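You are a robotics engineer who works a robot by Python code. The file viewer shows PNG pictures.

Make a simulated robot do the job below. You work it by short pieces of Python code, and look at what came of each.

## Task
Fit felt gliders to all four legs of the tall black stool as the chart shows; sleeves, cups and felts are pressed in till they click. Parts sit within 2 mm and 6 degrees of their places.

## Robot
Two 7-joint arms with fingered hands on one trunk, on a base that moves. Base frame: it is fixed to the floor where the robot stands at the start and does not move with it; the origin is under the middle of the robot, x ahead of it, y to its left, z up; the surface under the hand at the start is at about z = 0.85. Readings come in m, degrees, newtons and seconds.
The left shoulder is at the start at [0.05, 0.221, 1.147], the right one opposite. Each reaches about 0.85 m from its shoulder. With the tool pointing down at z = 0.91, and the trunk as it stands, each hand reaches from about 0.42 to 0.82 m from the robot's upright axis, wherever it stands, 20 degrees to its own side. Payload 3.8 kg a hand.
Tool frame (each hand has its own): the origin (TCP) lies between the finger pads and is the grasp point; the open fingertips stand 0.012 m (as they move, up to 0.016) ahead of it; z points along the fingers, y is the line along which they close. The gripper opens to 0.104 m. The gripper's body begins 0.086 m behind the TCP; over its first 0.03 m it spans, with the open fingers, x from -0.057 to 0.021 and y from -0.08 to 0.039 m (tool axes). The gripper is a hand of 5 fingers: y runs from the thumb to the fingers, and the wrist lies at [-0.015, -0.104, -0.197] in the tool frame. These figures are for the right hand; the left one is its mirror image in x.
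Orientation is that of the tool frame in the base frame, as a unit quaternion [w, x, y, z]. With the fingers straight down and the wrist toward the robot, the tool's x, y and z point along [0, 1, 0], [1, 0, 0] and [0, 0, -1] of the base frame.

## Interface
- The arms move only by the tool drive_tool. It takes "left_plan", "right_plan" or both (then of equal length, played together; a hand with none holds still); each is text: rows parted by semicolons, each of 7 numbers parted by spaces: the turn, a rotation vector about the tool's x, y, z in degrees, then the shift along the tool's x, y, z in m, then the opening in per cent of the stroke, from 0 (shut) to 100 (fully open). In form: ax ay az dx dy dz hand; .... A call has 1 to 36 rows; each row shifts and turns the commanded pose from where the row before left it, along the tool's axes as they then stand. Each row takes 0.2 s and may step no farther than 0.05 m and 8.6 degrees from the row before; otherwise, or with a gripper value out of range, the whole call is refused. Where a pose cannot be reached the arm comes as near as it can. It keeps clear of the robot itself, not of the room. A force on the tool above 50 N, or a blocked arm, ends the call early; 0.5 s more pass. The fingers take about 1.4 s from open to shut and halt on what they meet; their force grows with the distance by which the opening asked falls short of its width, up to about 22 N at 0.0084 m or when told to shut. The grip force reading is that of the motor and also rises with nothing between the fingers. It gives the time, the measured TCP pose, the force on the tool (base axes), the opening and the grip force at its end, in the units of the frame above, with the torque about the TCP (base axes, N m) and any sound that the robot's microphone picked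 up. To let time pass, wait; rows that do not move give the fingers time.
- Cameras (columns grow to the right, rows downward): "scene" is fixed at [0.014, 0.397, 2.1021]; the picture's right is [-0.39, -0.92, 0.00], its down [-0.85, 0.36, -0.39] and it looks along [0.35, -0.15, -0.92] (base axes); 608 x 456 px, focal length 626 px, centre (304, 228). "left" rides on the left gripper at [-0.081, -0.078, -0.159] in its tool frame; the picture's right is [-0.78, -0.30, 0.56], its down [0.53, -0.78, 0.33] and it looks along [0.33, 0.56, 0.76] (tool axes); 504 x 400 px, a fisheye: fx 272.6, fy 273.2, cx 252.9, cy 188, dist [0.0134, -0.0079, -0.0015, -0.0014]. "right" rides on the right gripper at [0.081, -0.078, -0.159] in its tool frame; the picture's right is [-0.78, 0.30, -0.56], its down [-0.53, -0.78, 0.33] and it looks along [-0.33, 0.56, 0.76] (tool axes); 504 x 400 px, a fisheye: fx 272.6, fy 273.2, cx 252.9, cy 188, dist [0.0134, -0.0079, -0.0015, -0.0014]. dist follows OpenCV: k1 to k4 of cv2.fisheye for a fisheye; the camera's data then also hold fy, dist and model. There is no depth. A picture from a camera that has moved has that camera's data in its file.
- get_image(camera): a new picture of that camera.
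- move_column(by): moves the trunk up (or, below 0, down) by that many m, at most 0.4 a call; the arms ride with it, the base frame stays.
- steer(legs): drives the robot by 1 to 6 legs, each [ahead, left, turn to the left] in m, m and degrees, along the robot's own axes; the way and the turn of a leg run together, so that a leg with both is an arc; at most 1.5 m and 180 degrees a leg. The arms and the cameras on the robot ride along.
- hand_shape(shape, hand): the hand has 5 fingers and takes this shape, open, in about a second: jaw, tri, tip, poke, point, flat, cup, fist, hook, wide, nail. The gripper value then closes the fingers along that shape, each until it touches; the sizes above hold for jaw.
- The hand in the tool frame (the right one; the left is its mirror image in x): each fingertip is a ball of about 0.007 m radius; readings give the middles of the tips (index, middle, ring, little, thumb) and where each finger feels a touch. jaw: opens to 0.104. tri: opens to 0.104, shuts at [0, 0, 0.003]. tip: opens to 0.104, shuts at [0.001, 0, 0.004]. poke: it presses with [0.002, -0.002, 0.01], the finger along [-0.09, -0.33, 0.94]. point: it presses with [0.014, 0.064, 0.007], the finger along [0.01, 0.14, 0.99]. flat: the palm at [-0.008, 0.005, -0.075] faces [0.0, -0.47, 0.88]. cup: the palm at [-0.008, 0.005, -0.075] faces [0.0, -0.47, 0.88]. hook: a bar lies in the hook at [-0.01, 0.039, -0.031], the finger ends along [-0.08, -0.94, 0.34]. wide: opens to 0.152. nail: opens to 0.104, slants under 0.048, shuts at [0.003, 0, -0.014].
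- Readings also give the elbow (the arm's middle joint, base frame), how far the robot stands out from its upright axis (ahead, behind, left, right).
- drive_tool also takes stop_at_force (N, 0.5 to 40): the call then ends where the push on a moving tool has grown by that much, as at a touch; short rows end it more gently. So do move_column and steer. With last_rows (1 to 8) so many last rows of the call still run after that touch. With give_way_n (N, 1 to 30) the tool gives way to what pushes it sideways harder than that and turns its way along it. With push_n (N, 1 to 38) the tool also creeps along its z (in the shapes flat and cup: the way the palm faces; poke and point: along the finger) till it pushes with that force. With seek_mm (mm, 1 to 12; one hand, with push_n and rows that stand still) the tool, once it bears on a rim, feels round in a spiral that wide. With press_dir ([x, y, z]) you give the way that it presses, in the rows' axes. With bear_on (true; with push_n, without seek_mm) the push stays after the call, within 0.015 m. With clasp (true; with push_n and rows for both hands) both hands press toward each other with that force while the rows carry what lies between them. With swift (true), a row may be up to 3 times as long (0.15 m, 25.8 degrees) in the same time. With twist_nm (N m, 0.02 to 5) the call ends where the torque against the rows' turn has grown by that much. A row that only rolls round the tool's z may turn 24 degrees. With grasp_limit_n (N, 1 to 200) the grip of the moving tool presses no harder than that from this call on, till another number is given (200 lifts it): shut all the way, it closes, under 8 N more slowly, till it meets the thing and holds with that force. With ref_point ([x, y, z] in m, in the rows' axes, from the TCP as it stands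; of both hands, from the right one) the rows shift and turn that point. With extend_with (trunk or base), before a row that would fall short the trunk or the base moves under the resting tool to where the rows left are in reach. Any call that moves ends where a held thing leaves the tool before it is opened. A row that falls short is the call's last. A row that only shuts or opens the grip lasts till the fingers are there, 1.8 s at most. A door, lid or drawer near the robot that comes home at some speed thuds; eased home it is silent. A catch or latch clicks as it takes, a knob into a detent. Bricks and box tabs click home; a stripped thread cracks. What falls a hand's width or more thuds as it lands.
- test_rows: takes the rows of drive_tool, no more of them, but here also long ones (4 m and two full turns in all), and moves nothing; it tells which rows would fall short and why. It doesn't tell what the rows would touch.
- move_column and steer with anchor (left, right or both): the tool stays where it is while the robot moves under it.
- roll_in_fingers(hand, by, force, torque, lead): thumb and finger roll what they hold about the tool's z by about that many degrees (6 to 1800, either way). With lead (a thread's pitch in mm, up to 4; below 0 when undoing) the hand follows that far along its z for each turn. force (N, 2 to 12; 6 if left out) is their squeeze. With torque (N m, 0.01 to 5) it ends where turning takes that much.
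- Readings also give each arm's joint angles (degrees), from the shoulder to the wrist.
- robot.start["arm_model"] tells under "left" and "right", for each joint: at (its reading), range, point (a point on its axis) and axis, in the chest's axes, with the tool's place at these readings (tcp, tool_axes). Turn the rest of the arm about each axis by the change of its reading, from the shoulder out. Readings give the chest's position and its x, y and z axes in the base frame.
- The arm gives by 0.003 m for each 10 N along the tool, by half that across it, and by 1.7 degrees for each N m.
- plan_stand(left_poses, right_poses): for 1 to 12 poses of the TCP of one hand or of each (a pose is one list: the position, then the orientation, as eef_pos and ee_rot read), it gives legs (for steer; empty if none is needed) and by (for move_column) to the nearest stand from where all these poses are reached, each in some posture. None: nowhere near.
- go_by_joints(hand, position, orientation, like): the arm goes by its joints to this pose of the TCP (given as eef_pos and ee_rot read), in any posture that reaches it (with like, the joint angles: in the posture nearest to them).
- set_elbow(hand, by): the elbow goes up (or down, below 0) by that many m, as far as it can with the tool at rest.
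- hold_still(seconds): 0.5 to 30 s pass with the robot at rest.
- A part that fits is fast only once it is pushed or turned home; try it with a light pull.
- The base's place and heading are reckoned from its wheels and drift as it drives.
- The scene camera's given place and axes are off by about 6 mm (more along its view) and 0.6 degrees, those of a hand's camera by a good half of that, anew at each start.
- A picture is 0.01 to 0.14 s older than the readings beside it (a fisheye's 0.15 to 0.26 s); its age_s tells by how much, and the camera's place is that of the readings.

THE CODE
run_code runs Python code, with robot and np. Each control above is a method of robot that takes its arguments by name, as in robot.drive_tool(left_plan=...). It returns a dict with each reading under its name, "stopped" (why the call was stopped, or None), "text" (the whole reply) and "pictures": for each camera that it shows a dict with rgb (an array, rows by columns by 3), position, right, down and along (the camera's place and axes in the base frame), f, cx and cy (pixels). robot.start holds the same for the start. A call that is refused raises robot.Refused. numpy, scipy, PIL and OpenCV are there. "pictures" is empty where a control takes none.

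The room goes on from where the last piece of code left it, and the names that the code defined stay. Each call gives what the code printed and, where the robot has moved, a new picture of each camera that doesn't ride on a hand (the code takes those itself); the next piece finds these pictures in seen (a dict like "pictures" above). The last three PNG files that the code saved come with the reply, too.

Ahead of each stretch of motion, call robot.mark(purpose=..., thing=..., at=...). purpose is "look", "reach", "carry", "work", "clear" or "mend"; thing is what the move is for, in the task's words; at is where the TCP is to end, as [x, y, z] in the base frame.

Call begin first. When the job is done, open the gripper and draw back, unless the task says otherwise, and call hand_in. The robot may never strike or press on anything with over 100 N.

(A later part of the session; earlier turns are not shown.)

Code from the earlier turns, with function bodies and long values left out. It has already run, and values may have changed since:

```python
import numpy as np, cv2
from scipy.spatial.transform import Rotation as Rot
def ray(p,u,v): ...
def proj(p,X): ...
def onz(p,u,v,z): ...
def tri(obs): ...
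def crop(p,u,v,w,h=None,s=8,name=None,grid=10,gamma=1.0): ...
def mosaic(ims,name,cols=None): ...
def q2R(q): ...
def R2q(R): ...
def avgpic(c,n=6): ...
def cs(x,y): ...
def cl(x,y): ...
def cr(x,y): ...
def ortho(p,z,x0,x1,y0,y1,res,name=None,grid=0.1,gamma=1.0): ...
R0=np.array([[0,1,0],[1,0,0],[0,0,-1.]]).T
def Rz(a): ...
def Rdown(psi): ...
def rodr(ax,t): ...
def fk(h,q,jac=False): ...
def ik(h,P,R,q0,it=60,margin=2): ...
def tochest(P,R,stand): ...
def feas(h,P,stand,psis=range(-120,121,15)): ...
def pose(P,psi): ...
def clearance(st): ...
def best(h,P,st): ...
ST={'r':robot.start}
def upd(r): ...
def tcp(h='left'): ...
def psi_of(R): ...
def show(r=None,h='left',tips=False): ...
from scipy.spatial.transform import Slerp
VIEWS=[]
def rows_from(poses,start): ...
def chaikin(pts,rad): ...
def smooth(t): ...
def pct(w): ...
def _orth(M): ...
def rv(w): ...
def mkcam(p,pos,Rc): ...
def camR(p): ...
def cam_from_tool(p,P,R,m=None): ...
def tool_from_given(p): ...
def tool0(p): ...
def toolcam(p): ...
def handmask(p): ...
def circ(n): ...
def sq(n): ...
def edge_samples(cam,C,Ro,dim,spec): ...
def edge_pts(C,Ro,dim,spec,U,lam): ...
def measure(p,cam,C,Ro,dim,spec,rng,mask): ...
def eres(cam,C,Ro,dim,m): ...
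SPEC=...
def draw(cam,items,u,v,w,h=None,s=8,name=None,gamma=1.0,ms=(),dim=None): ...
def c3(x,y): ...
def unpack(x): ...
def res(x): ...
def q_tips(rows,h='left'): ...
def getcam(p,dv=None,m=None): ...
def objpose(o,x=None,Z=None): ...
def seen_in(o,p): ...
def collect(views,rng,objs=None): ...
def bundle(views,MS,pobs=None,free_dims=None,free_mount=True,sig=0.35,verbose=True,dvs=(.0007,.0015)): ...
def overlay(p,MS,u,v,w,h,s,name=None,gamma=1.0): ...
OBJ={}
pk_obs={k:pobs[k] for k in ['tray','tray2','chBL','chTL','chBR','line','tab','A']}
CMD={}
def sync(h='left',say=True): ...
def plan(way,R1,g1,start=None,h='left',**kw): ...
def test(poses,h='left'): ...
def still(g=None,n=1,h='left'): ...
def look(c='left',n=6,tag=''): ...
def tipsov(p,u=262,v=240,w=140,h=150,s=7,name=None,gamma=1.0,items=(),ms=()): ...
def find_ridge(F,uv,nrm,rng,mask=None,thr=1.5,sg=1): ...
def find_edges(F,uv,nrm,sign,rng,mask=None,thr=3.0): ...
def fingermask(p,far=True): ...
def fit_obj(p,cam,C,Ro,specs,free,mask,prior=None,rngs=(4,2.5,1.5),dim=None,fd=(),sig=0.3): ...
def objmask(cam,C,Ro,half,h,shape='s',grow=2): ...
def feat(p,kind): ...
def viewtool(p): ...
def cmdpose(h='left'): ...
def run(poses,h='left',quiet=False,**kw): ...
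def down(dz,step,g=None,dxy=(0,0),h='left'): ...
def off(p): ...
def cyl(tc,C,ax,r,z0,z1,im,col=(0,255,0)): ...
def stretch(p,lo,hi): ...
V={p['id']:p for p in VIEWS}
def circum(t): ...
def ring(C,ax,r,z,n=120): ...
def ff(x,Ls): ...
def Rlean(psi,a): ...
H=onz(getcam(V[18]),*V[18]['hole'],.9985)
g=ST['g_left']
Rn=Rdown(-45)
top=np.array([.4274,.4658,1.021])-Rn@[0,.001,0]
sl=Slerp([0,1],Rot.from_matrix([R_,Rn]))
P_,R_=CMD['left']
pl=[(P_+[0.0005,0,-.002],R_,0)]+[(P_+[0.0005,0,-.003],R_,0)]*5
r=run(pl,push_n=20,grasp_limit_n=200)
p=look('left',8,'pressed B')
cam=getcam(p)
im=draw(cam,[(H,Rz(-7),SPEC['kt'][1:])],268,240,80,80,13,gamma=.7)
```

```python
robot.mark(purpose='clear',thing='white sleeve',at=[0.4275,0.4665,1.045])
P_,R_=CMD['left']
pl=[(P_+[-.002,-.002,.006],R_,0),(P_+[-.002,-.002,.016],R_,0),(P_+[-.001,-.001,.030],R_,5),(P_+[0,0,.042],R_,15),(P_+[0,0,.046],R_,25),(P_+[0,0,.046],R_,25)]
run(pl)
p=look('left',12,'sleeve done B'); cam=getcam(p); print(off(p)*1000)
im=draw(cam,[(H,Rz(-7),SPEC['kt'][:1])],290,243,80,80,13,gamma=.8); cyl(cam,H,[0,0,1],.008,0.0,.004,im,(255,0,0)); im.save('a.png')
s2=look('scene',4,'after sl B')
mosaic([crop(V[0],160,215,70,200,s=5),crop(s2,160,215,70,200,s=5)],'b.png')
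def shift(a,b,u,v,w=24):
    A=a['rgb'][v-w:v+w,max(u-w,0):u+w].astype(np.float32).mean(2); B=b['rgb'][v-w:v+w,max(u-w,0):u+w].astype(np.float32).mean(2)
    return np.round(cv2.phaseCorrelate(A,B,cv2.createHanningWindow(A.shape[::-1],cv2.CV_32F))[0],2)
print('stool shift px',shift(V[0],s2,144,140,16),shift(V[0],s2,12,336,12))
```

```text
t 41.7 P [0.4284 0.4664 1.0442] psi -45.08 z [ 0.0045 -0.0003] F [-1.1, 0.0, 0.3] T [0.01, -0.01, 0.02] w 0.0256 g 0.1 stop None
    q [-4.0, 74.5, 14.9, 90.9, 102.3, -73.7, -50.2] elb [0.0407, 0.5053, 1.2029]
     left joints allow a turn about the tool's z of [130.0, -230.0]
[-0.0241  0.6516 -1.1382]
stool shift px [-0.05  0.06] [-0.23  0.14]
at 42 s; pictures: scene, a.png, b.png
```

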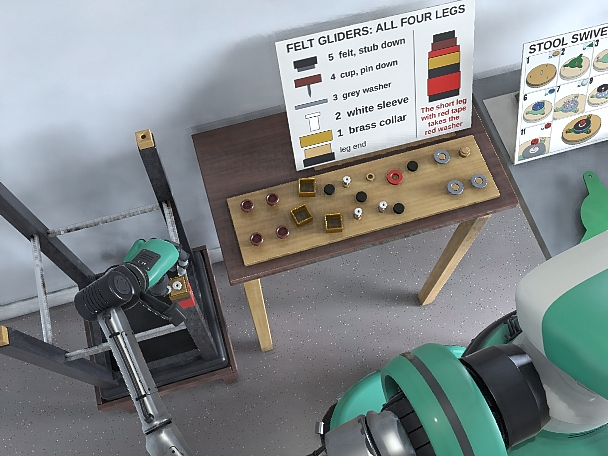

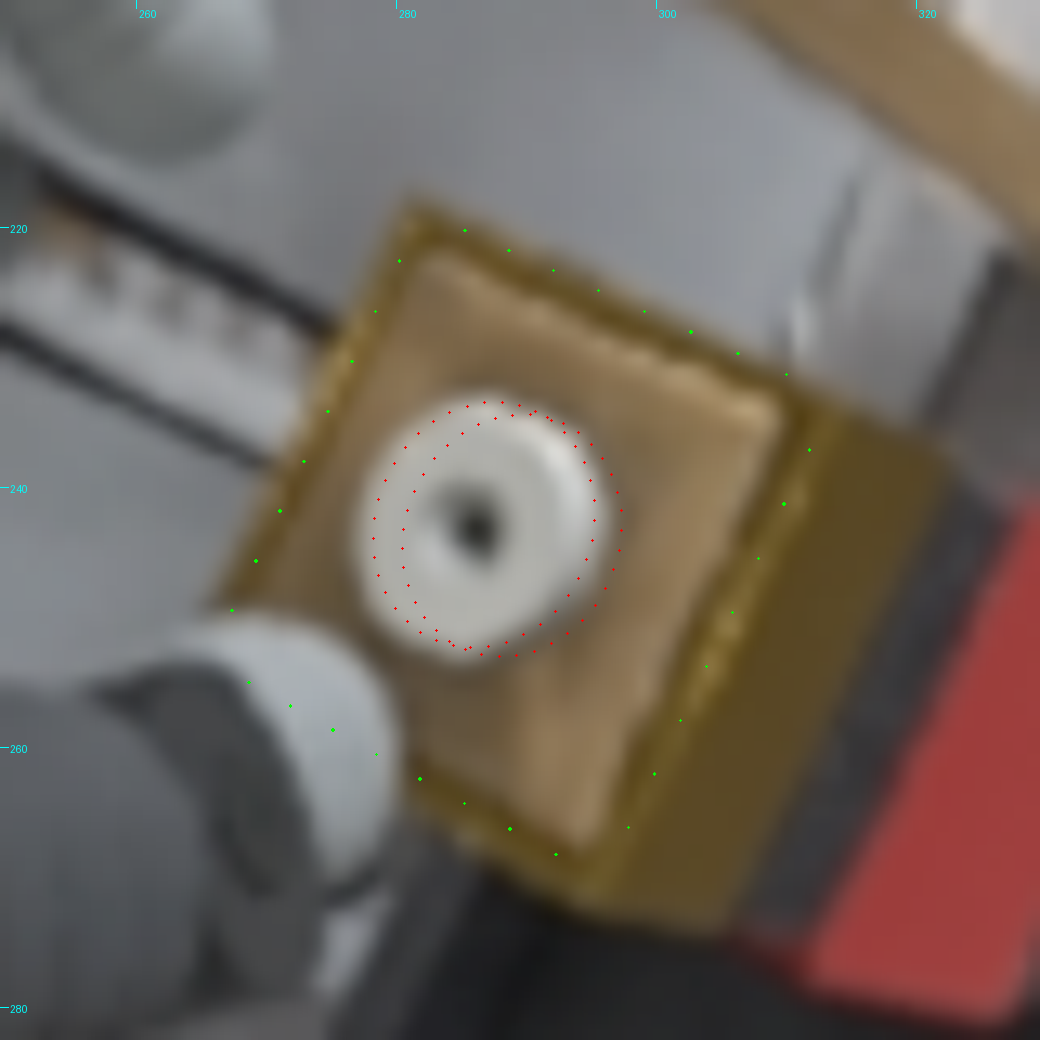

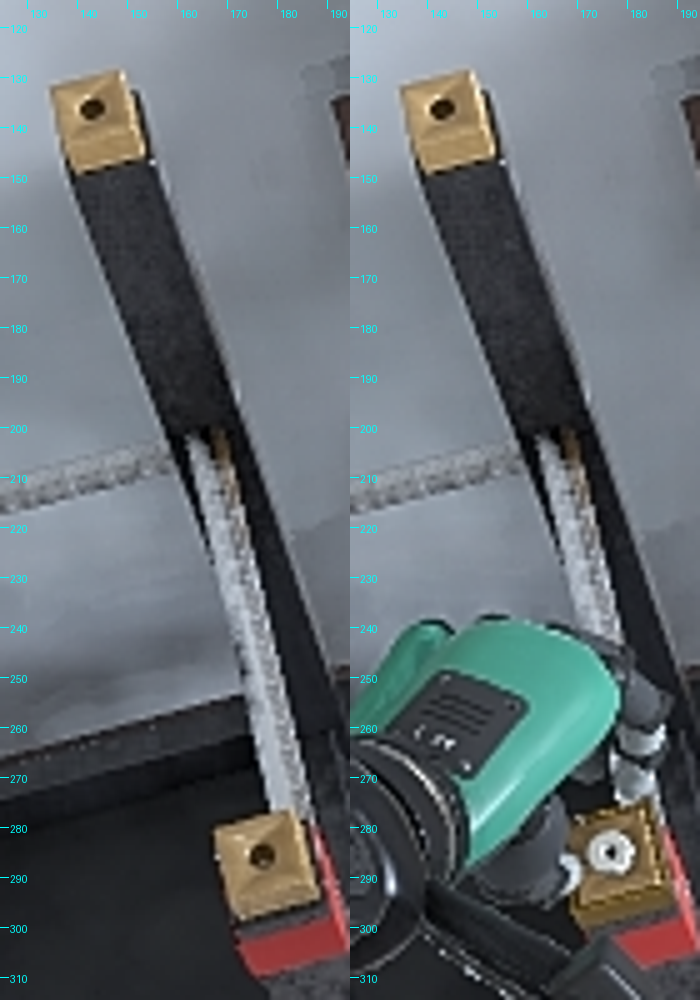

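```python
def Rlev(psi,t=1.1): return Rdown(psi)@rv([-np.radians(t),0,0])
print((Rlev(0)@np.array([[0,.024,.0039],[0,-.024,.003]]).T)[2])
C,_=objpose(OBJ['red']); print(C)
robot.mark(purpose='reach',thing='red washer',at=[C[0],C[1],0.874])
P_=CMD['left'][0]
pl=plan([[P_[0]+.005,P_[1]-.02,1.065],[C[0]-.005,C[1]+.03,1.0],[C[0],C[1],0.93],[C[0],C[1],0.882]],Rlev(-10),pct(0.048),rad=[0.03,0.08,0.03],turn=(0.0,0.8),grip=(0.0,0.5)); pl+=[pl[-1]]
t=test(pl); print(len(pl),t)
if t.startswith('every'):
    run(pl); print(ST['r']['left_fingertips'])
    p=look('left',8,'over red'); cam=getcam(p); print(off(p)*1000)
    g=fit_obj(p,cam,C,np.eye(3),SPEC['r'],(0,1),fingermask(p),rngs=(4,2,1.5)); Pv,Rv=viewtool(p); print(g['C'],g['med'],g['n'],'in tool',Rv.T@(g['C']-Pv)*1000)
    tipsov(p,268,238,110,110,9,'a.png',items=[(Rv.T@(g['C']-Pv),Rv.T,SPEC['r'])])
```

```text
[-0.0034 -0.0035]
[ 0.5238 -0.0515  0.8692]
18 every row is in reach
t 45.5 P [ 0.5239 -0.0517  0.8809] psi -9.98 z [ 0.021  -0.0033] F [0.0, -0.1, -0.2] T [-0.03, 0.02, 0.0] w 0.0467 g 0.1 stop None
    q [42.3, 9.4, -59.7, 82.6, 10.6, -70.7, 49.3] elb [0.2187, 0.247, 1.0605]
     left joints allow a turn about the tool's z of [100.0, -70.0]
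[[-0.0091, 0.0311, 0.0036], [0.0089, 0.0314, 0.0039], [0.0249, -0.0065, -0.0551], [0.0357, -0.0081, -0.0602], [0.0006, -0.0307, 0.0027]]
[ 0.1122  0.3007 -1.1705]
[ 0.5219 -0.0512  0.8692] 0.11807177659317117 30 in tool [-0.2865 -2.2793 11.5354]
at 46 s; pictures: scene, a.png
```

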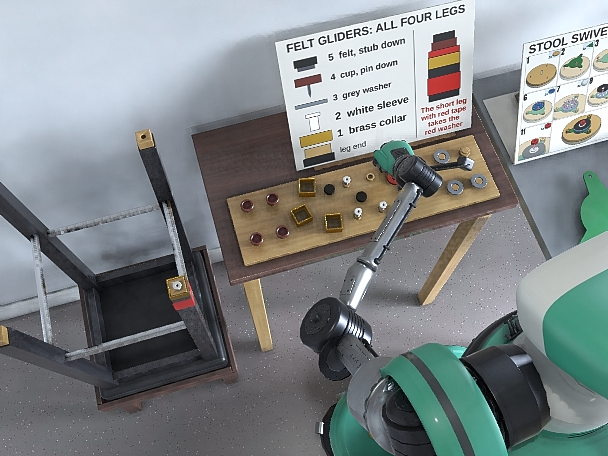

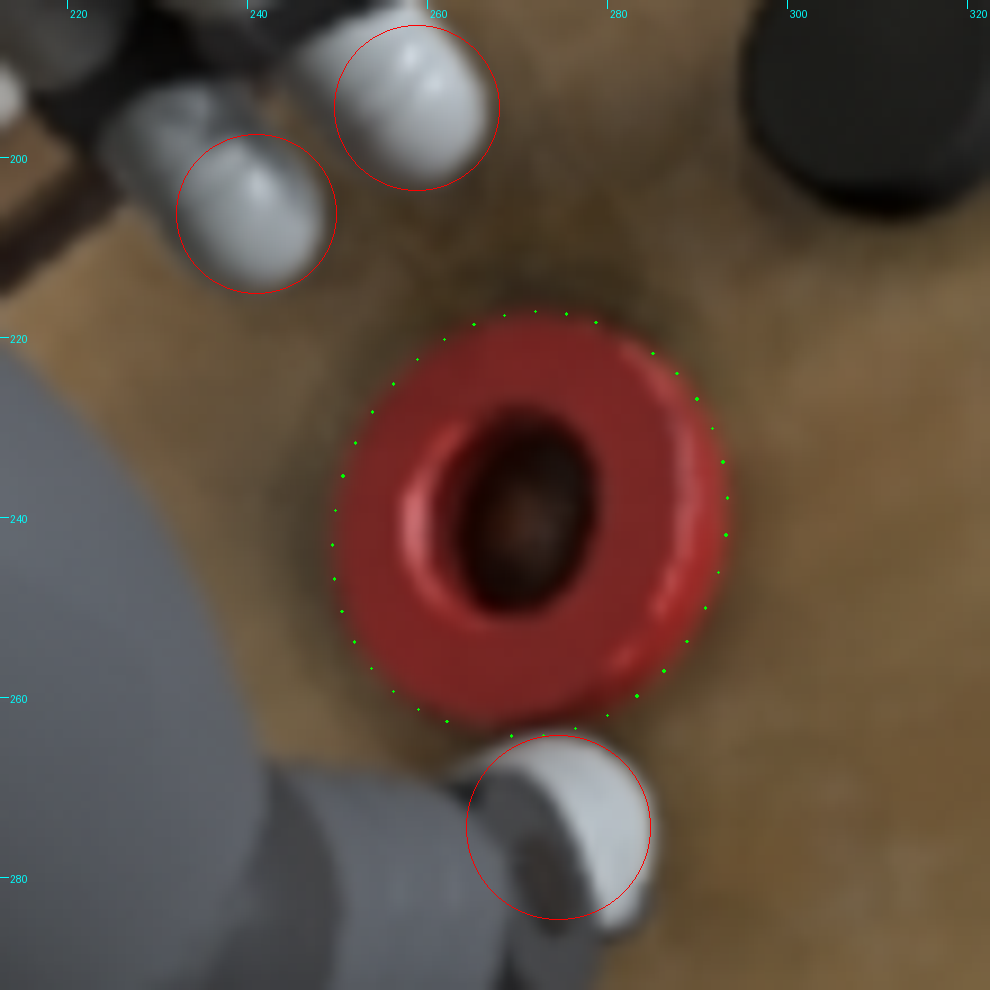

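```python
R_=CMD['left'][1]; d=R_@[-.0003,-.0012,0]
run(down(0.012,0.002,dxy=d[:2]),stop_at_force=2.5)
p=look('left',6,'touch tray red'); print(off(p)*1000,viewtool(p)[0],ST['r']['left_fingertips'])
run(still(0),grasp_limit_n=14); print(ST['r']['left_fingertips'])
p=look('left',8,'grip red'); tipsov(p,262,238,100,100,10,'a.png',gamma=.8)
```

```text
t 47.2 P [ 0.5225 -0.0524  0.8742] psi -9.98 z [ 0.021  -0.0033] F [0.3, -0.7, 0.2] T [-0.01, 0.02, -0.01] w 0.0477 g 0.1 stop stopped in row 6 (left hand): the force on the tool changed by as much as was asked; the commanded pose now lies on the row's line, as far along as the tool got
    q [41.7, 9.3, -59.9, 81.9, 10.1, -69.8, 49.4] elb [0.2178, 0.2408, 1.0598]
     left_touch [None, None, None, None, [-0.0041, -0.0362, 0.0123]]
     left joints allow a turn about the tool's z of [100.0, -60.0]
     stopped in row 6 (left hand) the force on the tool changed by as much as was asked; the commanded pose now lies on the row's line, as far along as the tool got
   sync d [ 0.05 -0.02  4.37] [-0.02  0.01 -0.  ]
   cmd [ 0.5227 -0.0517  0.8744]
Traceback (most recent call last):
  File "code42", line 4, in <module>
    p=look('left',6,'touch tray red'); print(off(p)*1000,viewtool(p)[0],ST['r']['left_fingertips'])
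                                             ~~~^^^
  File "code29", line 8, in off
    def off(p): return viewtool(p)[0]-p['cmd'][0]
                       ~~~~~~~~^^^
  File "code23", line 4, in viewtool
    P,R=p['T0']; dv=p.get('dv',np.zeros(6)); return P+dv[:3],rv(dv[3:])@R
        ~^^^^^^
KeyError: 'T0'
at 47 s; pictures: scene
```

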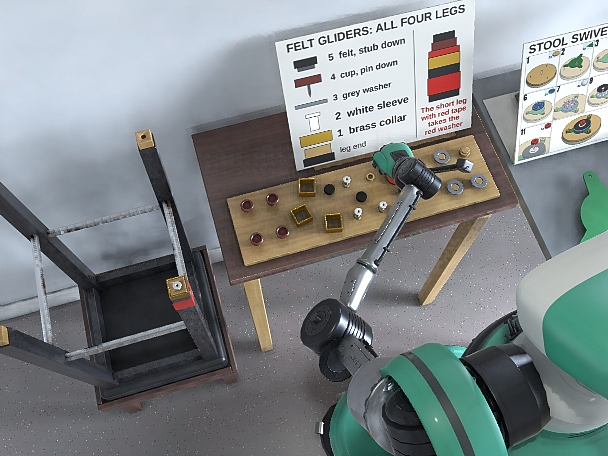

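```python
def viewtool(p):
    if 'T0' not in p: p['T0']=tool0(p)
    P,R=p['T0']; dv=p.get('dv',np.zeros(6)); return P+dv[:3],rv(dv[3:])@R
p=VIEWS[-1]; print(off(p)*1000,viewtool(p)[0],ST['r']['left_fingertips']); cam=getcam(p); Pv,Rv=viewtool(p)
g=fit_obj(p,cam,C,np.eye(3),SPEC['r'],(0,1,2),fingermask(p),rngs=(4,2,1.5)); print(g['C'],g['med'],g['n'],'in tool',Rv.T@(g['C']-Pv)*1000)
V={q['id']:q for q in VIEWS}
vs=[V[i] for i in (0,1,2,3,4,6,9,15,16)]+VIEWS[-2:]
V[16]['mask']=None; del V[16]['mask']
for rng in (3,1.5):
    MS=collect(vs,rng); bundle(vs,MS,pk_obs,verbose=rng<2)
for q in vs[1:]: print(q['id'],q['dv'][:3]*1000,np.degrees(q['dv'][3:]), ((viewtool(q)[0]-q['cmd'][0])*1000 if 'cmd' in q else ''))
Pv,Rv=viewtool(p); C=objpose(OBJ['red'])[0]; print(C,Rv.T@(C-Pv)*1000)
tipsov(p,262,238,100,110,10,'a.png',gamma=.8,items=[(Rv.T@(C-Pv),Rv.T,SPEC['r'])])
```

```text
[-0.7275 -1.0441 -0.4349] [ 0.5219 -0.0527  0.8739] [[-0.0091, 0.0311, 0.0036], [0.0089, 0.0314, 0.0039], [0.0249, -0.0065, -0.0551], [0.0357, -0.0081, -0.0602], [0.0, -0.032, 0.0034]]
[ 0.5223 -0.0525  0.8716] 0.0988811610091387 35 in tool [0.3085 0.297  2.3496]
left [ 3.7  -1.82 -0.01] [-0.166 -0.168 -0.076] sd [0.59 0.5  0.94] [0.067 0.052 0.082]
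right [-2.21 -1.5   5.  ] [0.068 0.22  0.183] sd [0.98 1.09 1.12] [0.134 0.099 0.1  ]
scene [-0.8  -3.71  1.47] [-0.186 -0.098 -0.264] sd [2.59 2.96 2.17] [0.122 0.124 0.087]
median px 0.163 6584
{'k': np.float64(0.8827), 'f': np.float64(0.8737), 'w': np.float64(0.876), 'r': np.float64(0.8693), 's': np.float64(0.8862), 'c': np.float64(0.8886), 'tB': np.float64(0.9994), 't': np.float64(1.0002), 'kB': 0.9965}
{'ka': np.float64(18.14), 'kb': 15.0, 'kh': np.float64(19.18), 'fr': np.float64(11.86), 'fh': np.float64(6.42), 'wr': np.float64(17.48), 'wi': 8.8, 'wh': np.float64(-0.06), 'rh': np.float64(5.77), 'sr': np.float64(8.25), 'sh': np.float64(3.0), 'si': np.float64(2.0), 'cr': np.float64(14.19), 'ch': np.float64(8.0), 'ci': np.float64(9.63), 'ta': np.float64(15.06), 'th': np.float64(20.0), 'tr': np.float64(4.66), 'km': np.float64(16.77), 'ki': 15.7, 'z0': 0.0}
1 [-0.4037  0.4309 -0.2284] [-0.0404  0.003   0.004 ] 
2 [-0.1806 -0.5523 -0.6238] [-0.0194  0.0013 -0.0065] 
3 [ 0.1333 -0.0083 -0.1297] [-0.0053  0.0018  0.0709] 
4 [0.0985 0.4326 0.3506] [ 0.0324 -0.006  -0.0008] 
6 [-0.5127  0.7913 -0.4882] [0.0315 0.0598 0.0712] [ 0.9834  0.5901 -1.4566]
9 [-0.2135  0.116  -0.5767] [-0.0003  0.0041 -0.0521] [-0.6331  0.6163 -3.22  ]
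15 [ 0.0306 -0.2664  0.8476] [-0.0713  0.0126 -0.136 ] [ 0.8412 -0.0046  1.0768]
16 [ 0.6694 -0.7012  0.5131] [-0.0804  0.0225  0.0423] [ 0.2711 -0.6834 -0.4401]
27 [ 0.0531 -0.8969  1.9023] [ 0.0868  0.0155 -0.0115] [ 0.1653 -0.5963  0.7317]
28 [ 0.334   0.6916 -1.5829] [ 0.0157 -0.0057  0.0093] [-0.3935 -0.3525 -2.0178]
[ 0.5236 -0.0511  0.8693] [1.079  1.0601 3.1128]
at 47 s; pictures: a.png
```

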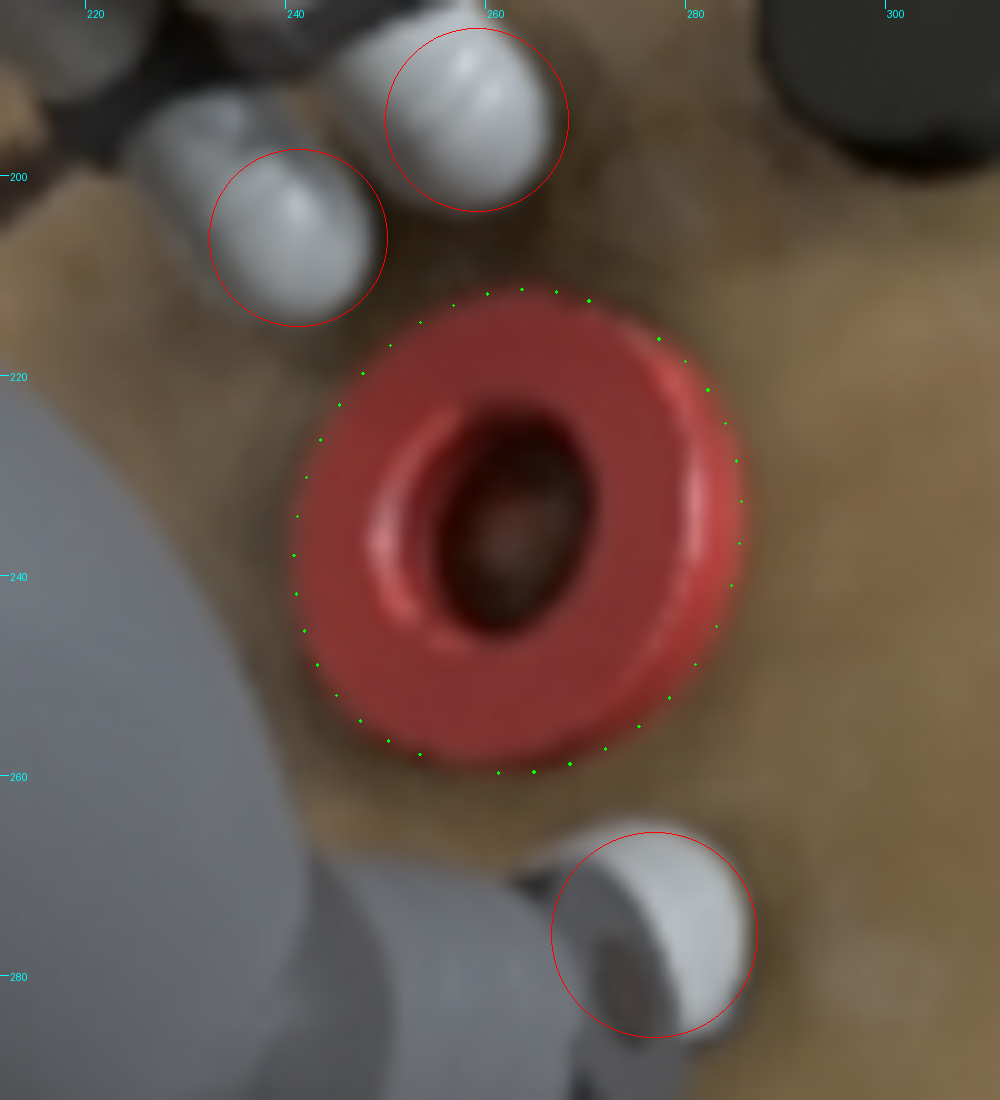

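```python
P_,R_=CMD['left']; g=ST['g_left']; R2=Rlev(-10,0.0)
run([(P_,R2,g),(P_,R2,g),(P_,R2,g),(P_,R2,0)],push_n=3,grasp_limit_n=12); print(ST['r']['left_fingertips'])
p=look('left',8,'grip red'); a=tipsov(p,262,238,80,100,10,gamma=.8)
robot.mark(purpose='carry',thing='red washer',at=[0.4275,0.466,1.008])
pl=down(-0.012,0.004); pl+=[pl[-1]]*2
run(pl); print(ST['r']['left_fingertips'])
p=look('left',8,'lift red'); b=tipsov(p,262,238,80,100,10,gamma=.8); mosaic([a,b],'a.png')
```

```text
t 48.7 P [ 0.5225 -0.0525  0.8728] psi -10.07 z [-0.0033 -0.0054] F [-0.8, 0.5, 4.2] T [0.01, 0.17, -0.03] w 0.0313 g 0.1 stop None
    q [42.1, 8.9, -59.4, 81.1, 11.5, -70.2, 48.6] elb [0.2164, 0.2423, 1.061]
     left_mean force [-0.66, 0.25, 2.7]
     left_touch [None, None, None, None, [-0.0035, -0.0313, 0.012]]
     right_mean force [-0.1, 0.06, -0.01]
     left joints allow a turn about the tool's z of [100.0, -60.0]
   sync d [-0.49  0.1  -1.74] [ 0.    0.   -0.02]
   cmd [ 0.5222 -0.0516  0.8726]
[[-0.0089, 0.0204, 0.0045], [0.0085, 0.0198, 0.0046], [0.0249, -0.0065, -0.0551], [0.0357, -0.0081, -0.0602], [0.0003, -0.0261, 0.0029]]
t 50.4 P [ 0.523  -0.0515  0.884 ] psi -10.07 z [-0.0033 -0.0054] F [0.4, -0.4, -0.1] T [-0.02, 0.02, -0.01] w 0.013 g 0.0 stop None
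    q [42.5, 9.3, -58.9, 82.6, 12.1, -71.7, 48.2] elb [0.2195, 0.2447, 1.0668]
     left_mean force [-0.37, 0.02, -0.08]
     right_mean force [0.06, -0.25, 0.03]
     left joints allow a turn about the tool's z of [100.0, -70.0]
[[-0.0083, 0.0106, 0.0029], [0.0085, 0.0091, 0.0028], [0.0244, -0.0084, -0.0576], [0.0365, -0.0082, -0.0637], [-0.0012, -0.0118, 0.0009]]
at 50 s; pictures: scene, a.png
```

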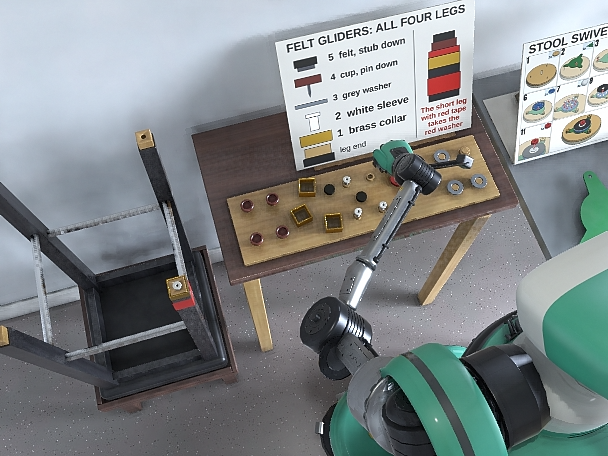

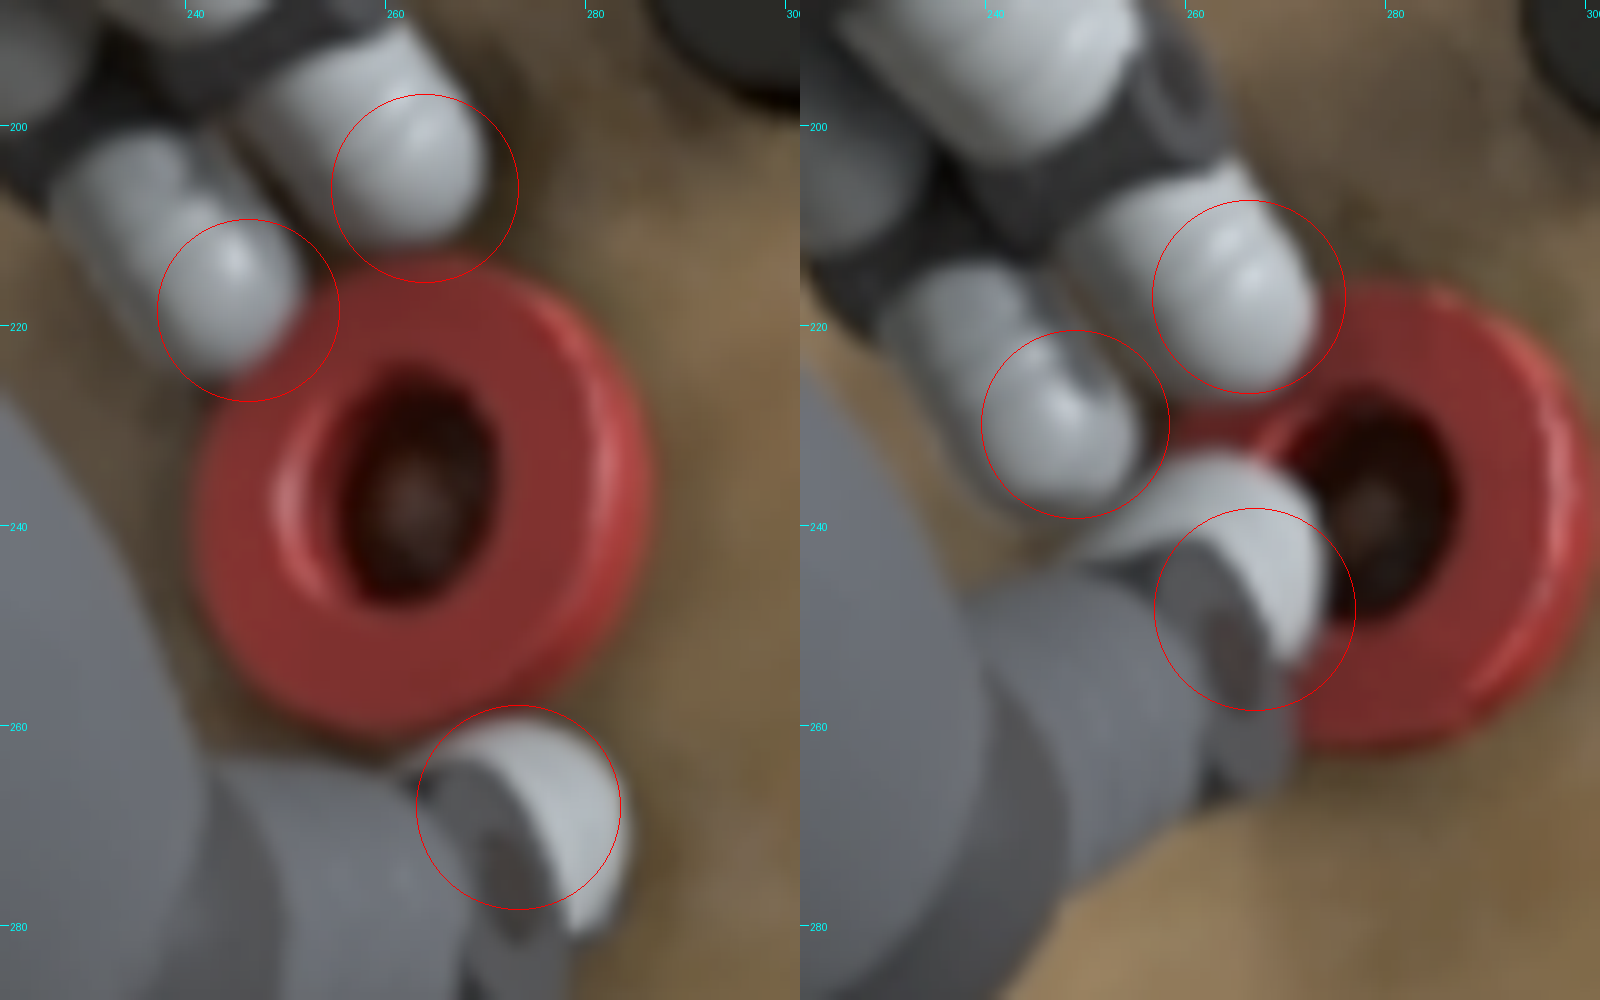

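```python
p=VIEWS[-1]; cam=getcam(p); Pv,Rv=viewtool(p)
g=fit_obj(p,cam,C+[-.001,-.003,0],np.eye(3),SPEC['r'],(0,1),fingermask(p),rngs=(5,3,1.5)); print(g['C'],g['med'],g['n'],off(p)*1000)
OBJ['red']['to']=29; Cr=g['C']
robot.mark(purpose='mend',thing='red washer',at=[Cr[0],Cr[1],0.8736])
P_,R_=CMD['left']; R2=Rlev(-10,-1.5); go=pct(0.048); tg=np.array([Cr[0],Cr[1],0.8736])-off(p)*[1,1,0]
pl=[(P_,R_,go),(P_*[0,0,1]+tg*[1,1,0],R2,go),(tg+[0,0,.007],R2,go),(tg+[0,0,.003],R2,go),(tg+[0,0,.001],R2,go),(tg,R2,go),(tg,R2,go)]
run(pl,grasp_limit_n=200); print(ST['r']['left_fingertips'])
p=look('left',8,'at red 2'); cam=getcam(p); Pv,Rv=viewtool(p)
g=fit_obj(p,cam,Cr,np.eye(3),SPEC['r'],(0,1),fingermask(p),rngs=(4,2,1.5)); print(g['C'],g['med'],g['n'],'in tool',Rv.T@(g['C']-Pv)*1000)
tipsov(p,262,238,90,110,9,'a.png',gamma=.8,items=[(Rv.T@(g['C']-Pv),Rv.T,SPEC['r'])])
```

```text
[ 0.5182 -0.0558  0.8693] 0.15892121082718993 23 [ 0.1214  0.3597 -1.1883]
t 52.8 P [ 0.5193 -0.0574  0.8749] psi -9.98 z [-0.0225  0.002 ] F [0.9, 0.3, 2.0] T [-0.01, -0.1, 0.02] w 0.0465 g 0.0 stop None
    q [42.3, 7.8, -59.3, 80.4, 11.9, -71.6, 48.2] elb [0.2218, 0.235, 1.0611]
     left_touch [[-0.013, 0.0328, 0.0114], [0.0136, 0.03, 0.0118], None, None, None]
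     left joints allow a turn about the tool's z of [100.0, -60.0]
[[-0.0094, 0.0304, 0.0039], [0.0089, 0.0308, 0.0034], [0.0248, -0.0072, -0.0549], [0.0357, -0.0082, -0.0624], [0.0002, -0.0321, 0.003]]
[ 0.5179 -0.0562  0.8693] 0.22752241281166602 34 in tool [ 0.7464 -0.4649  4.3611]
at 53 s; pictures: scene, a.png
```

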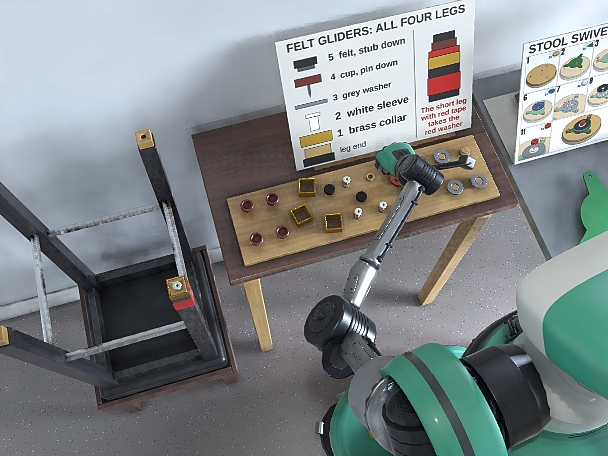

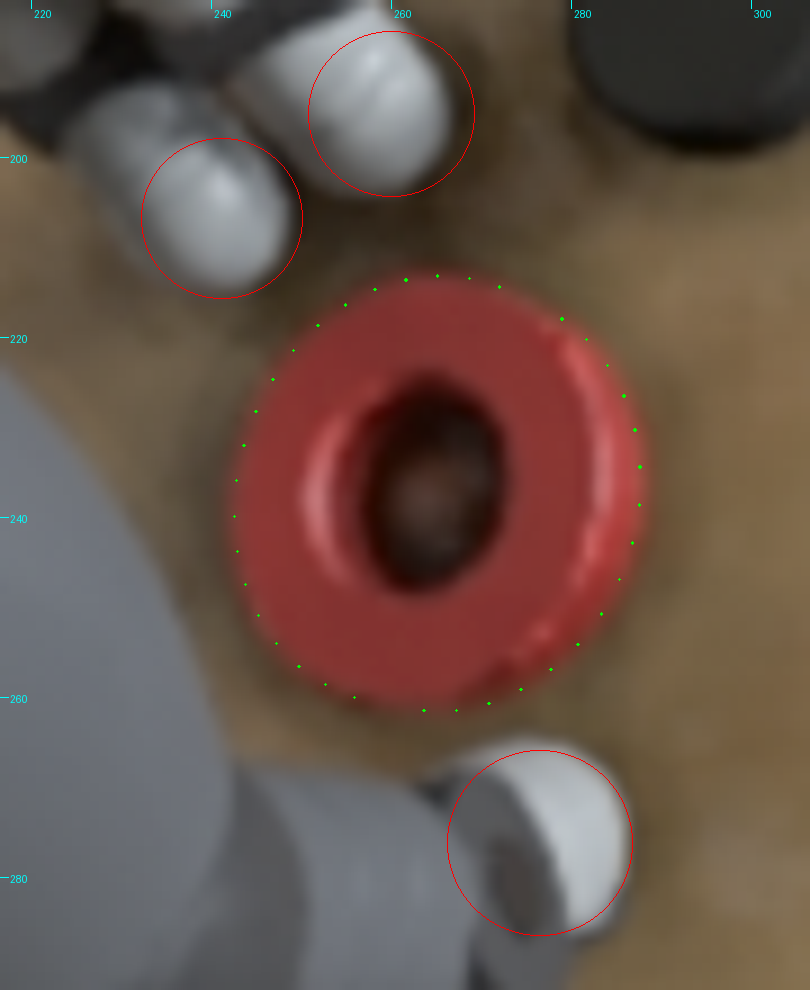

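```python
run(still(0)); print(ST['r']['left_fingertips'])
p=look('left',8,'grip red 2'); a=tipsov(p,262,238,80,100,10,gamma=.8)
if ST['r']['left_finger_force']>10 and ST['r']['left_width']>0.02:
    robot.mark(purpose='carry',thing='red washer',at=[0.4275,0.466,1.008])
    pl=down(-0.014,0.005); pl+=[pl[-1]]
    run(pl); print(ST['r']['left_fingertips'])
    p=look('left',8,'lift red'); b=tipsov(p,262,238,80,100,10,gamma=.8); mosaic([a,b],'a.png')
else: a.save('a.png')
```

```text
t 54.1 P [ 0.519  -0.0577  0.8748] psi -9.98 z [-0.0225  0.002 ] F [-0.2, 0.6, 3.7] T [0.03, 0.01, -0.01] w 0.0267 g 20.8 stop None
    q [42.3, 7.8, -59.3, 80.4, 11.9, -71.6, 48.2] elb [0.2198, 0.2341, 1.0599]
     left_mean force [0.71, 0.05, 2.37]
     left_touch [[-0.0085, 0.0159, 0.0052], [0.0058, 0.017, 0.0051], None, None, [-0.0001, -0.0159, 0.0062]]
     right_mean force [-0.05, -0.1, 0.09]
     left joints allow a turn about the tool's z of [100.0, -60.0]
[[-0.0089, 0.02, 0.0045], [0.0091, 0.0209, 0.0046], [0.0252, -0.0069, -0.0563], [0.0357, -0.0082, -0.0624], [0.0001, -0.021, 0.0027]]
t 55.4 P [ 0.5189 -0.0575  0.8889] psi -9.98 z [-0.0254  0.0022] F [0.2, 0.7, 0.1] T [-0.02, 0.02, -0.01] w 0.0184 g 22.1 stop None
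    q [43.0, 7.9, -58.6, 81.9, 12.6, -73.6, 47.6] elb [0.2269, 0.2344, 1.0623]
     left_touch [[-0.0047, 0.0175, 0.0115], [0.0042, 0.0146, 0.0112], None, None, [-0.0005, -0.0135, 0.0103]]
     left joints allow a turn about the tool's z of [100.0, -60.0]
[[-0.0095, 0.0157, 0.0031], [0.0087, 0.0165, 0.0025], [0.0244, -0.0065, -0.0641], [0.0359, -0.0072, -0.0688], [-0.0009, -0.012, 0.0016]]
at 55 s; pictures: scene, a.png
```

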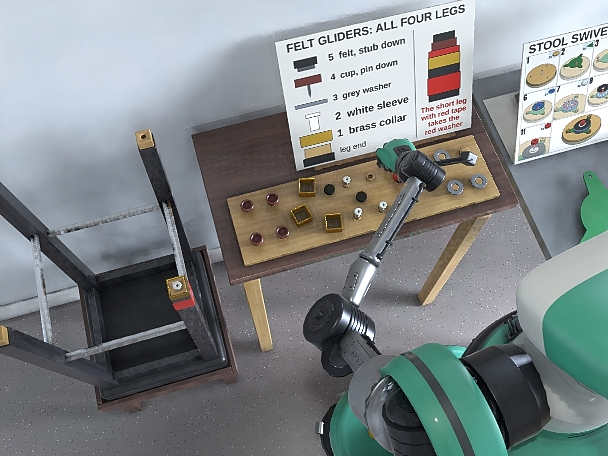

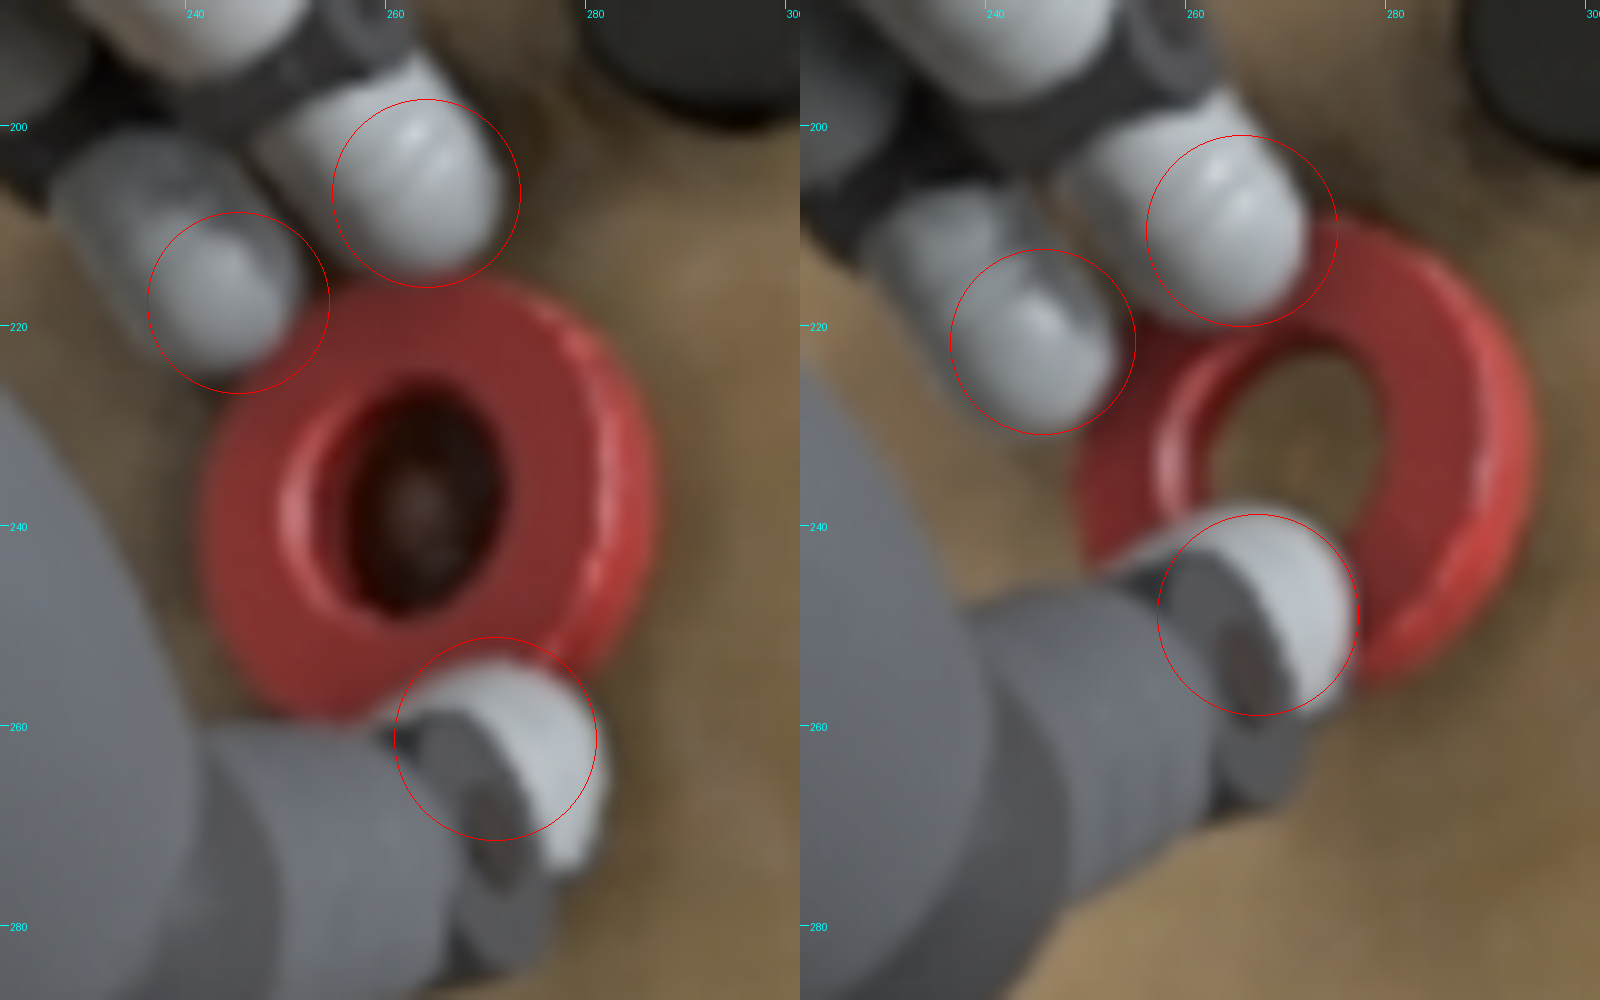

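```python
r=upd(robot.hold_still(seconds=1.0)); show(tips=True)
p2=look('left',8,'lift red 2'); tc=toolcam(p2)
ims=[]
for q in VIEWS[-2:]:
    f=fit_obj(q,tc,np.array([0,.002,.011]),R0.T,SPEC['r'],range(5),fingermask(q),prior=[.005,.005,.002,.1,.1,.1],rngs=(4,2,1.5)); print(f['C']*1000,np.degrees(f['x'][3:5]),f['med'],f['n'])
    ims.append(tipsov(q,262,238,80,100,10,gamma=.8,items=[(f['C'],f['R'],SPEC['r'])]))
mosaic(ims,'a.png')
```

```text
t 56.4 P [ 0.5188 -0.0577  0.889 ] psi -9.98 z [-0.0254  0.0022] F [-1.1, 0.9, 0.9] T [0.01, 0.02, 0.01] w 0.0184 g 22.1 stop None
    q [43.0, 7.9, -58.6, 81.9, 12.6, -73.6, 47.6] elb [0.2269, 0.2344, 1.0623]
     left_mean force [0.06, 0.11, -0.01]
     left_touch [[-0.005, 0.0182, 0.0112], [0.0048, 0.0139, 0.0109], None, None, [-0.0009, -0.0137, 0.0098]]
     right_mean force [0.15, -0.02, -0.12]
    tips [[-0.0095, 0.0157, 0.0031], [0.0087, 0.0165, 0.0025], [0.0253, -0.004, -0.0663], [0.0362, -0.0056, -0.0706], [-0.0009, -0.012, 0.0016]]
[-3.4544  1.9606 10.0025] [-2.1437  1.3516] 0.11072723776972718 24
[-4.0181  1.8122 10.087 ] [-1.9386  1.7123] 0.10239495713111348 24
at 56 s; pictures: scene, a.png
```

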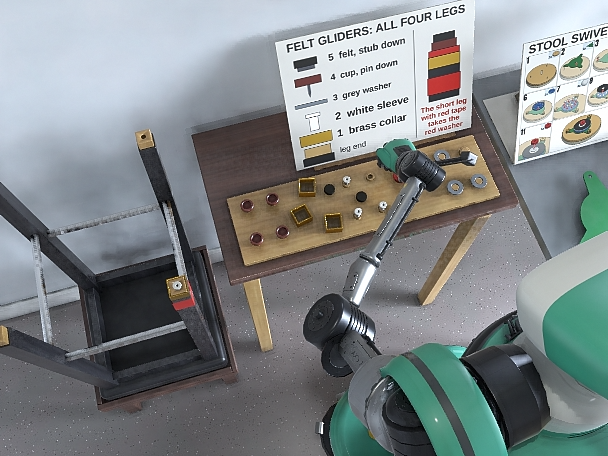

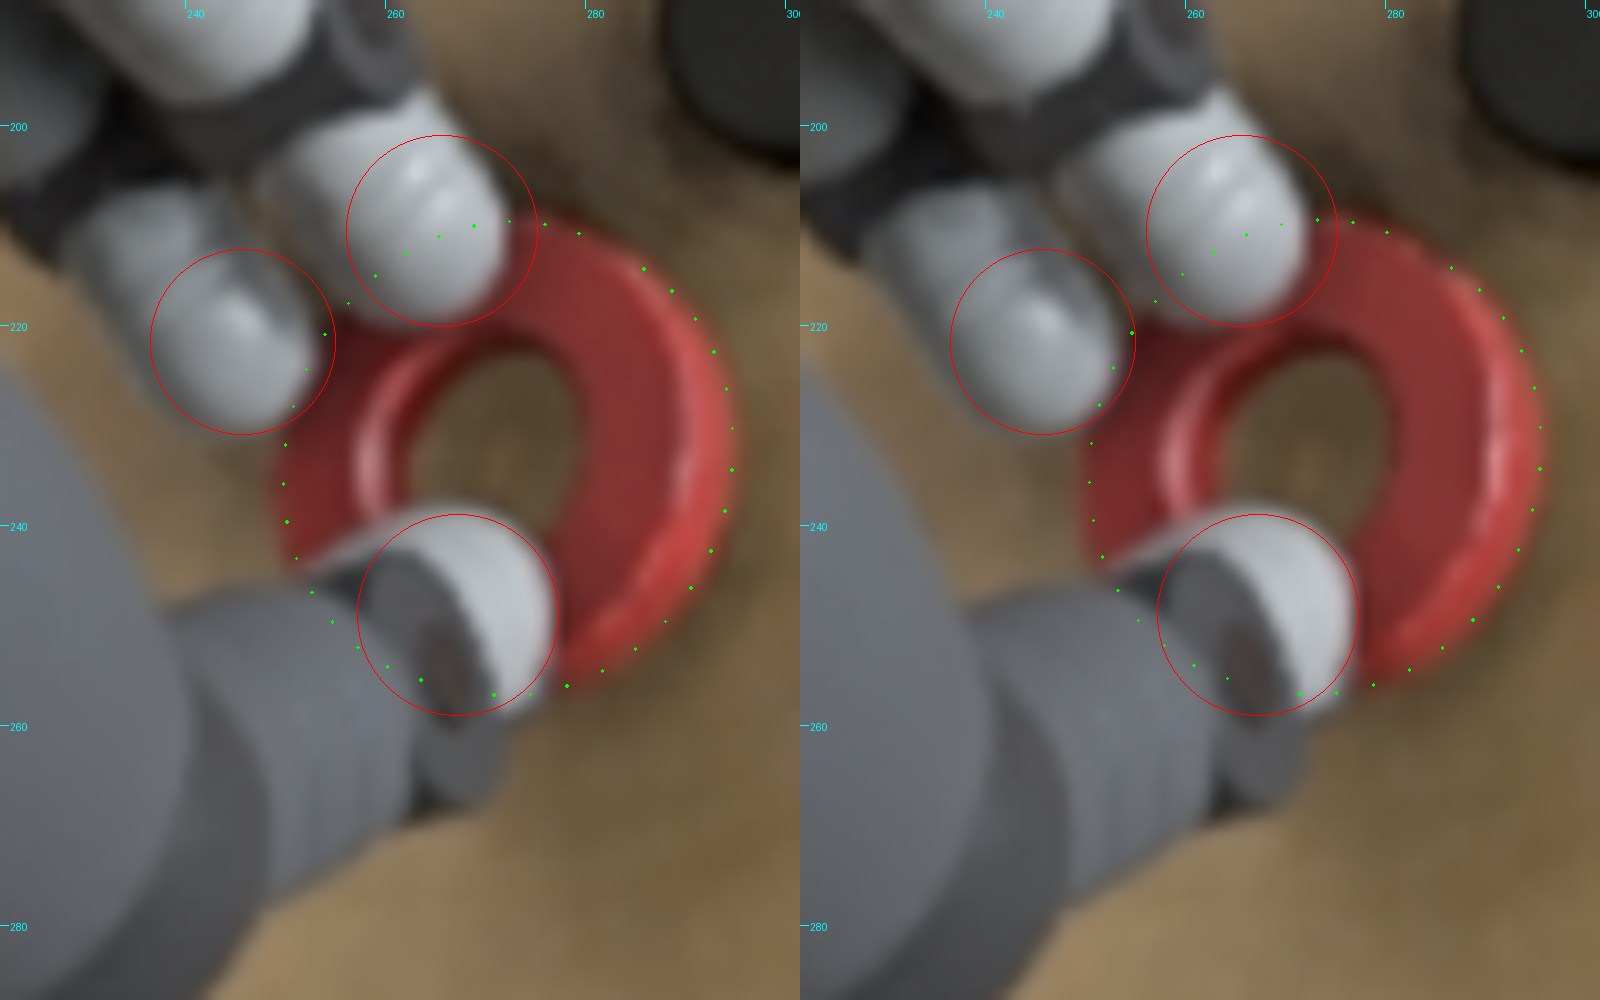

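```python
run(still(0,n=3),grasp_limit_n=6); print(ST['r']['left_fingertips'])
look('left',8,'lift red 3')
r=upd(robot.hold_still(seconds=1.0)); show(tips=True)
p2=look('left',8,'lift red 4'); tc=toolcam(p2)
ims=[]
for q in VIEWS[-2:]:
    f=fit_obj(q,tc,np.array([-.004,.002,.010]),R0.T,SPEC['r'],range(5),fingermask(q),prior=[.005,.005,.002,.1,.1,.1],rngs=(4,2,1.5)); print(f['C']*1000,np.degrees(f['x'][3:5]),f['med'],f['n'])
    ims.append(tipsov(q,262,238,80,100,10,gamma=.8,items=[(f['C'],f['R'],SPEC['r'])]))
mosaic(ims,'a.png')
```

```text
t 57.5 P [ 0.5188 -0.0576  0.889 ] psi -9.98 z [-0.0254  0.0022] F [-0.5, 0.1, -0.1] T [0.01, 0.0, -0.01] w 0.0213 g 6.4 stop None
    q [43.0, 7.9, -58.6, 81.9, 12.6, -73.6, 47.6] elb [0.2269, 0.2344, 1.0623]
     left_mean force [0.3, -0.15, -0.17]
     left_touch [[-0.0063, 0.0169, 0.0116], [0.0052, 0.0136, 0.0105], None, None, [-0.003, -0.0147, 0.0095]]
     right_mean force [0.19, -0.05, -0.2]
     left joints allow a turn about the tool's z of [100.0, -60.0]
[[-0.0084, 0.0169, 0.0038], [0.0087, 0.0165, 0.0025], [0.0253, -0.004, -0.0663], [0.0362, -0.0056, -0.0706], [-0.0006, -0.0129, 0.0013]]
t 58.5 P [ 0.5188 -0.0576  0.889 ] psi -9.98 z [-0.0254  0.0022] F [0.3, -0.9, 0.4] T [0.01, -0.01, -0.02] w 0.021 g 5.8 stop None
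    q [43.0, 7.9, -58.6, 81.9, 12.6, -73.6, 47.6] elb [0.2269, 0.2344, 1.0623]
     left_mean force [-0.37, 0.29, -0.22]
     left_touch [[-0.0079, 0.0174, 0.0113], [0.0049, 0.0132, 0.0097], None, None, [-0.0023, -0.0149, 0.0116]]
     right_mean force [-0.09, 0.15, 0.02]
    tips [[-0.0084, 0.0167, 0.0031], [0.0087, 0.0165, 0.0025], [0.0253, -0.004, -0.0663], [0.0362, -0.0056, -0.0706], [-0.0006, -0.0129, 0.0013]]
[-4.5626  1.08    8.7962] [-1.7919  4.7685] 0.13018467954132368 23
[-5.2337  1.2155  8.9807] [-2.1212  5.8543] 0.13222000123658306 24
at 58 s; pictures: scene, a.png
```

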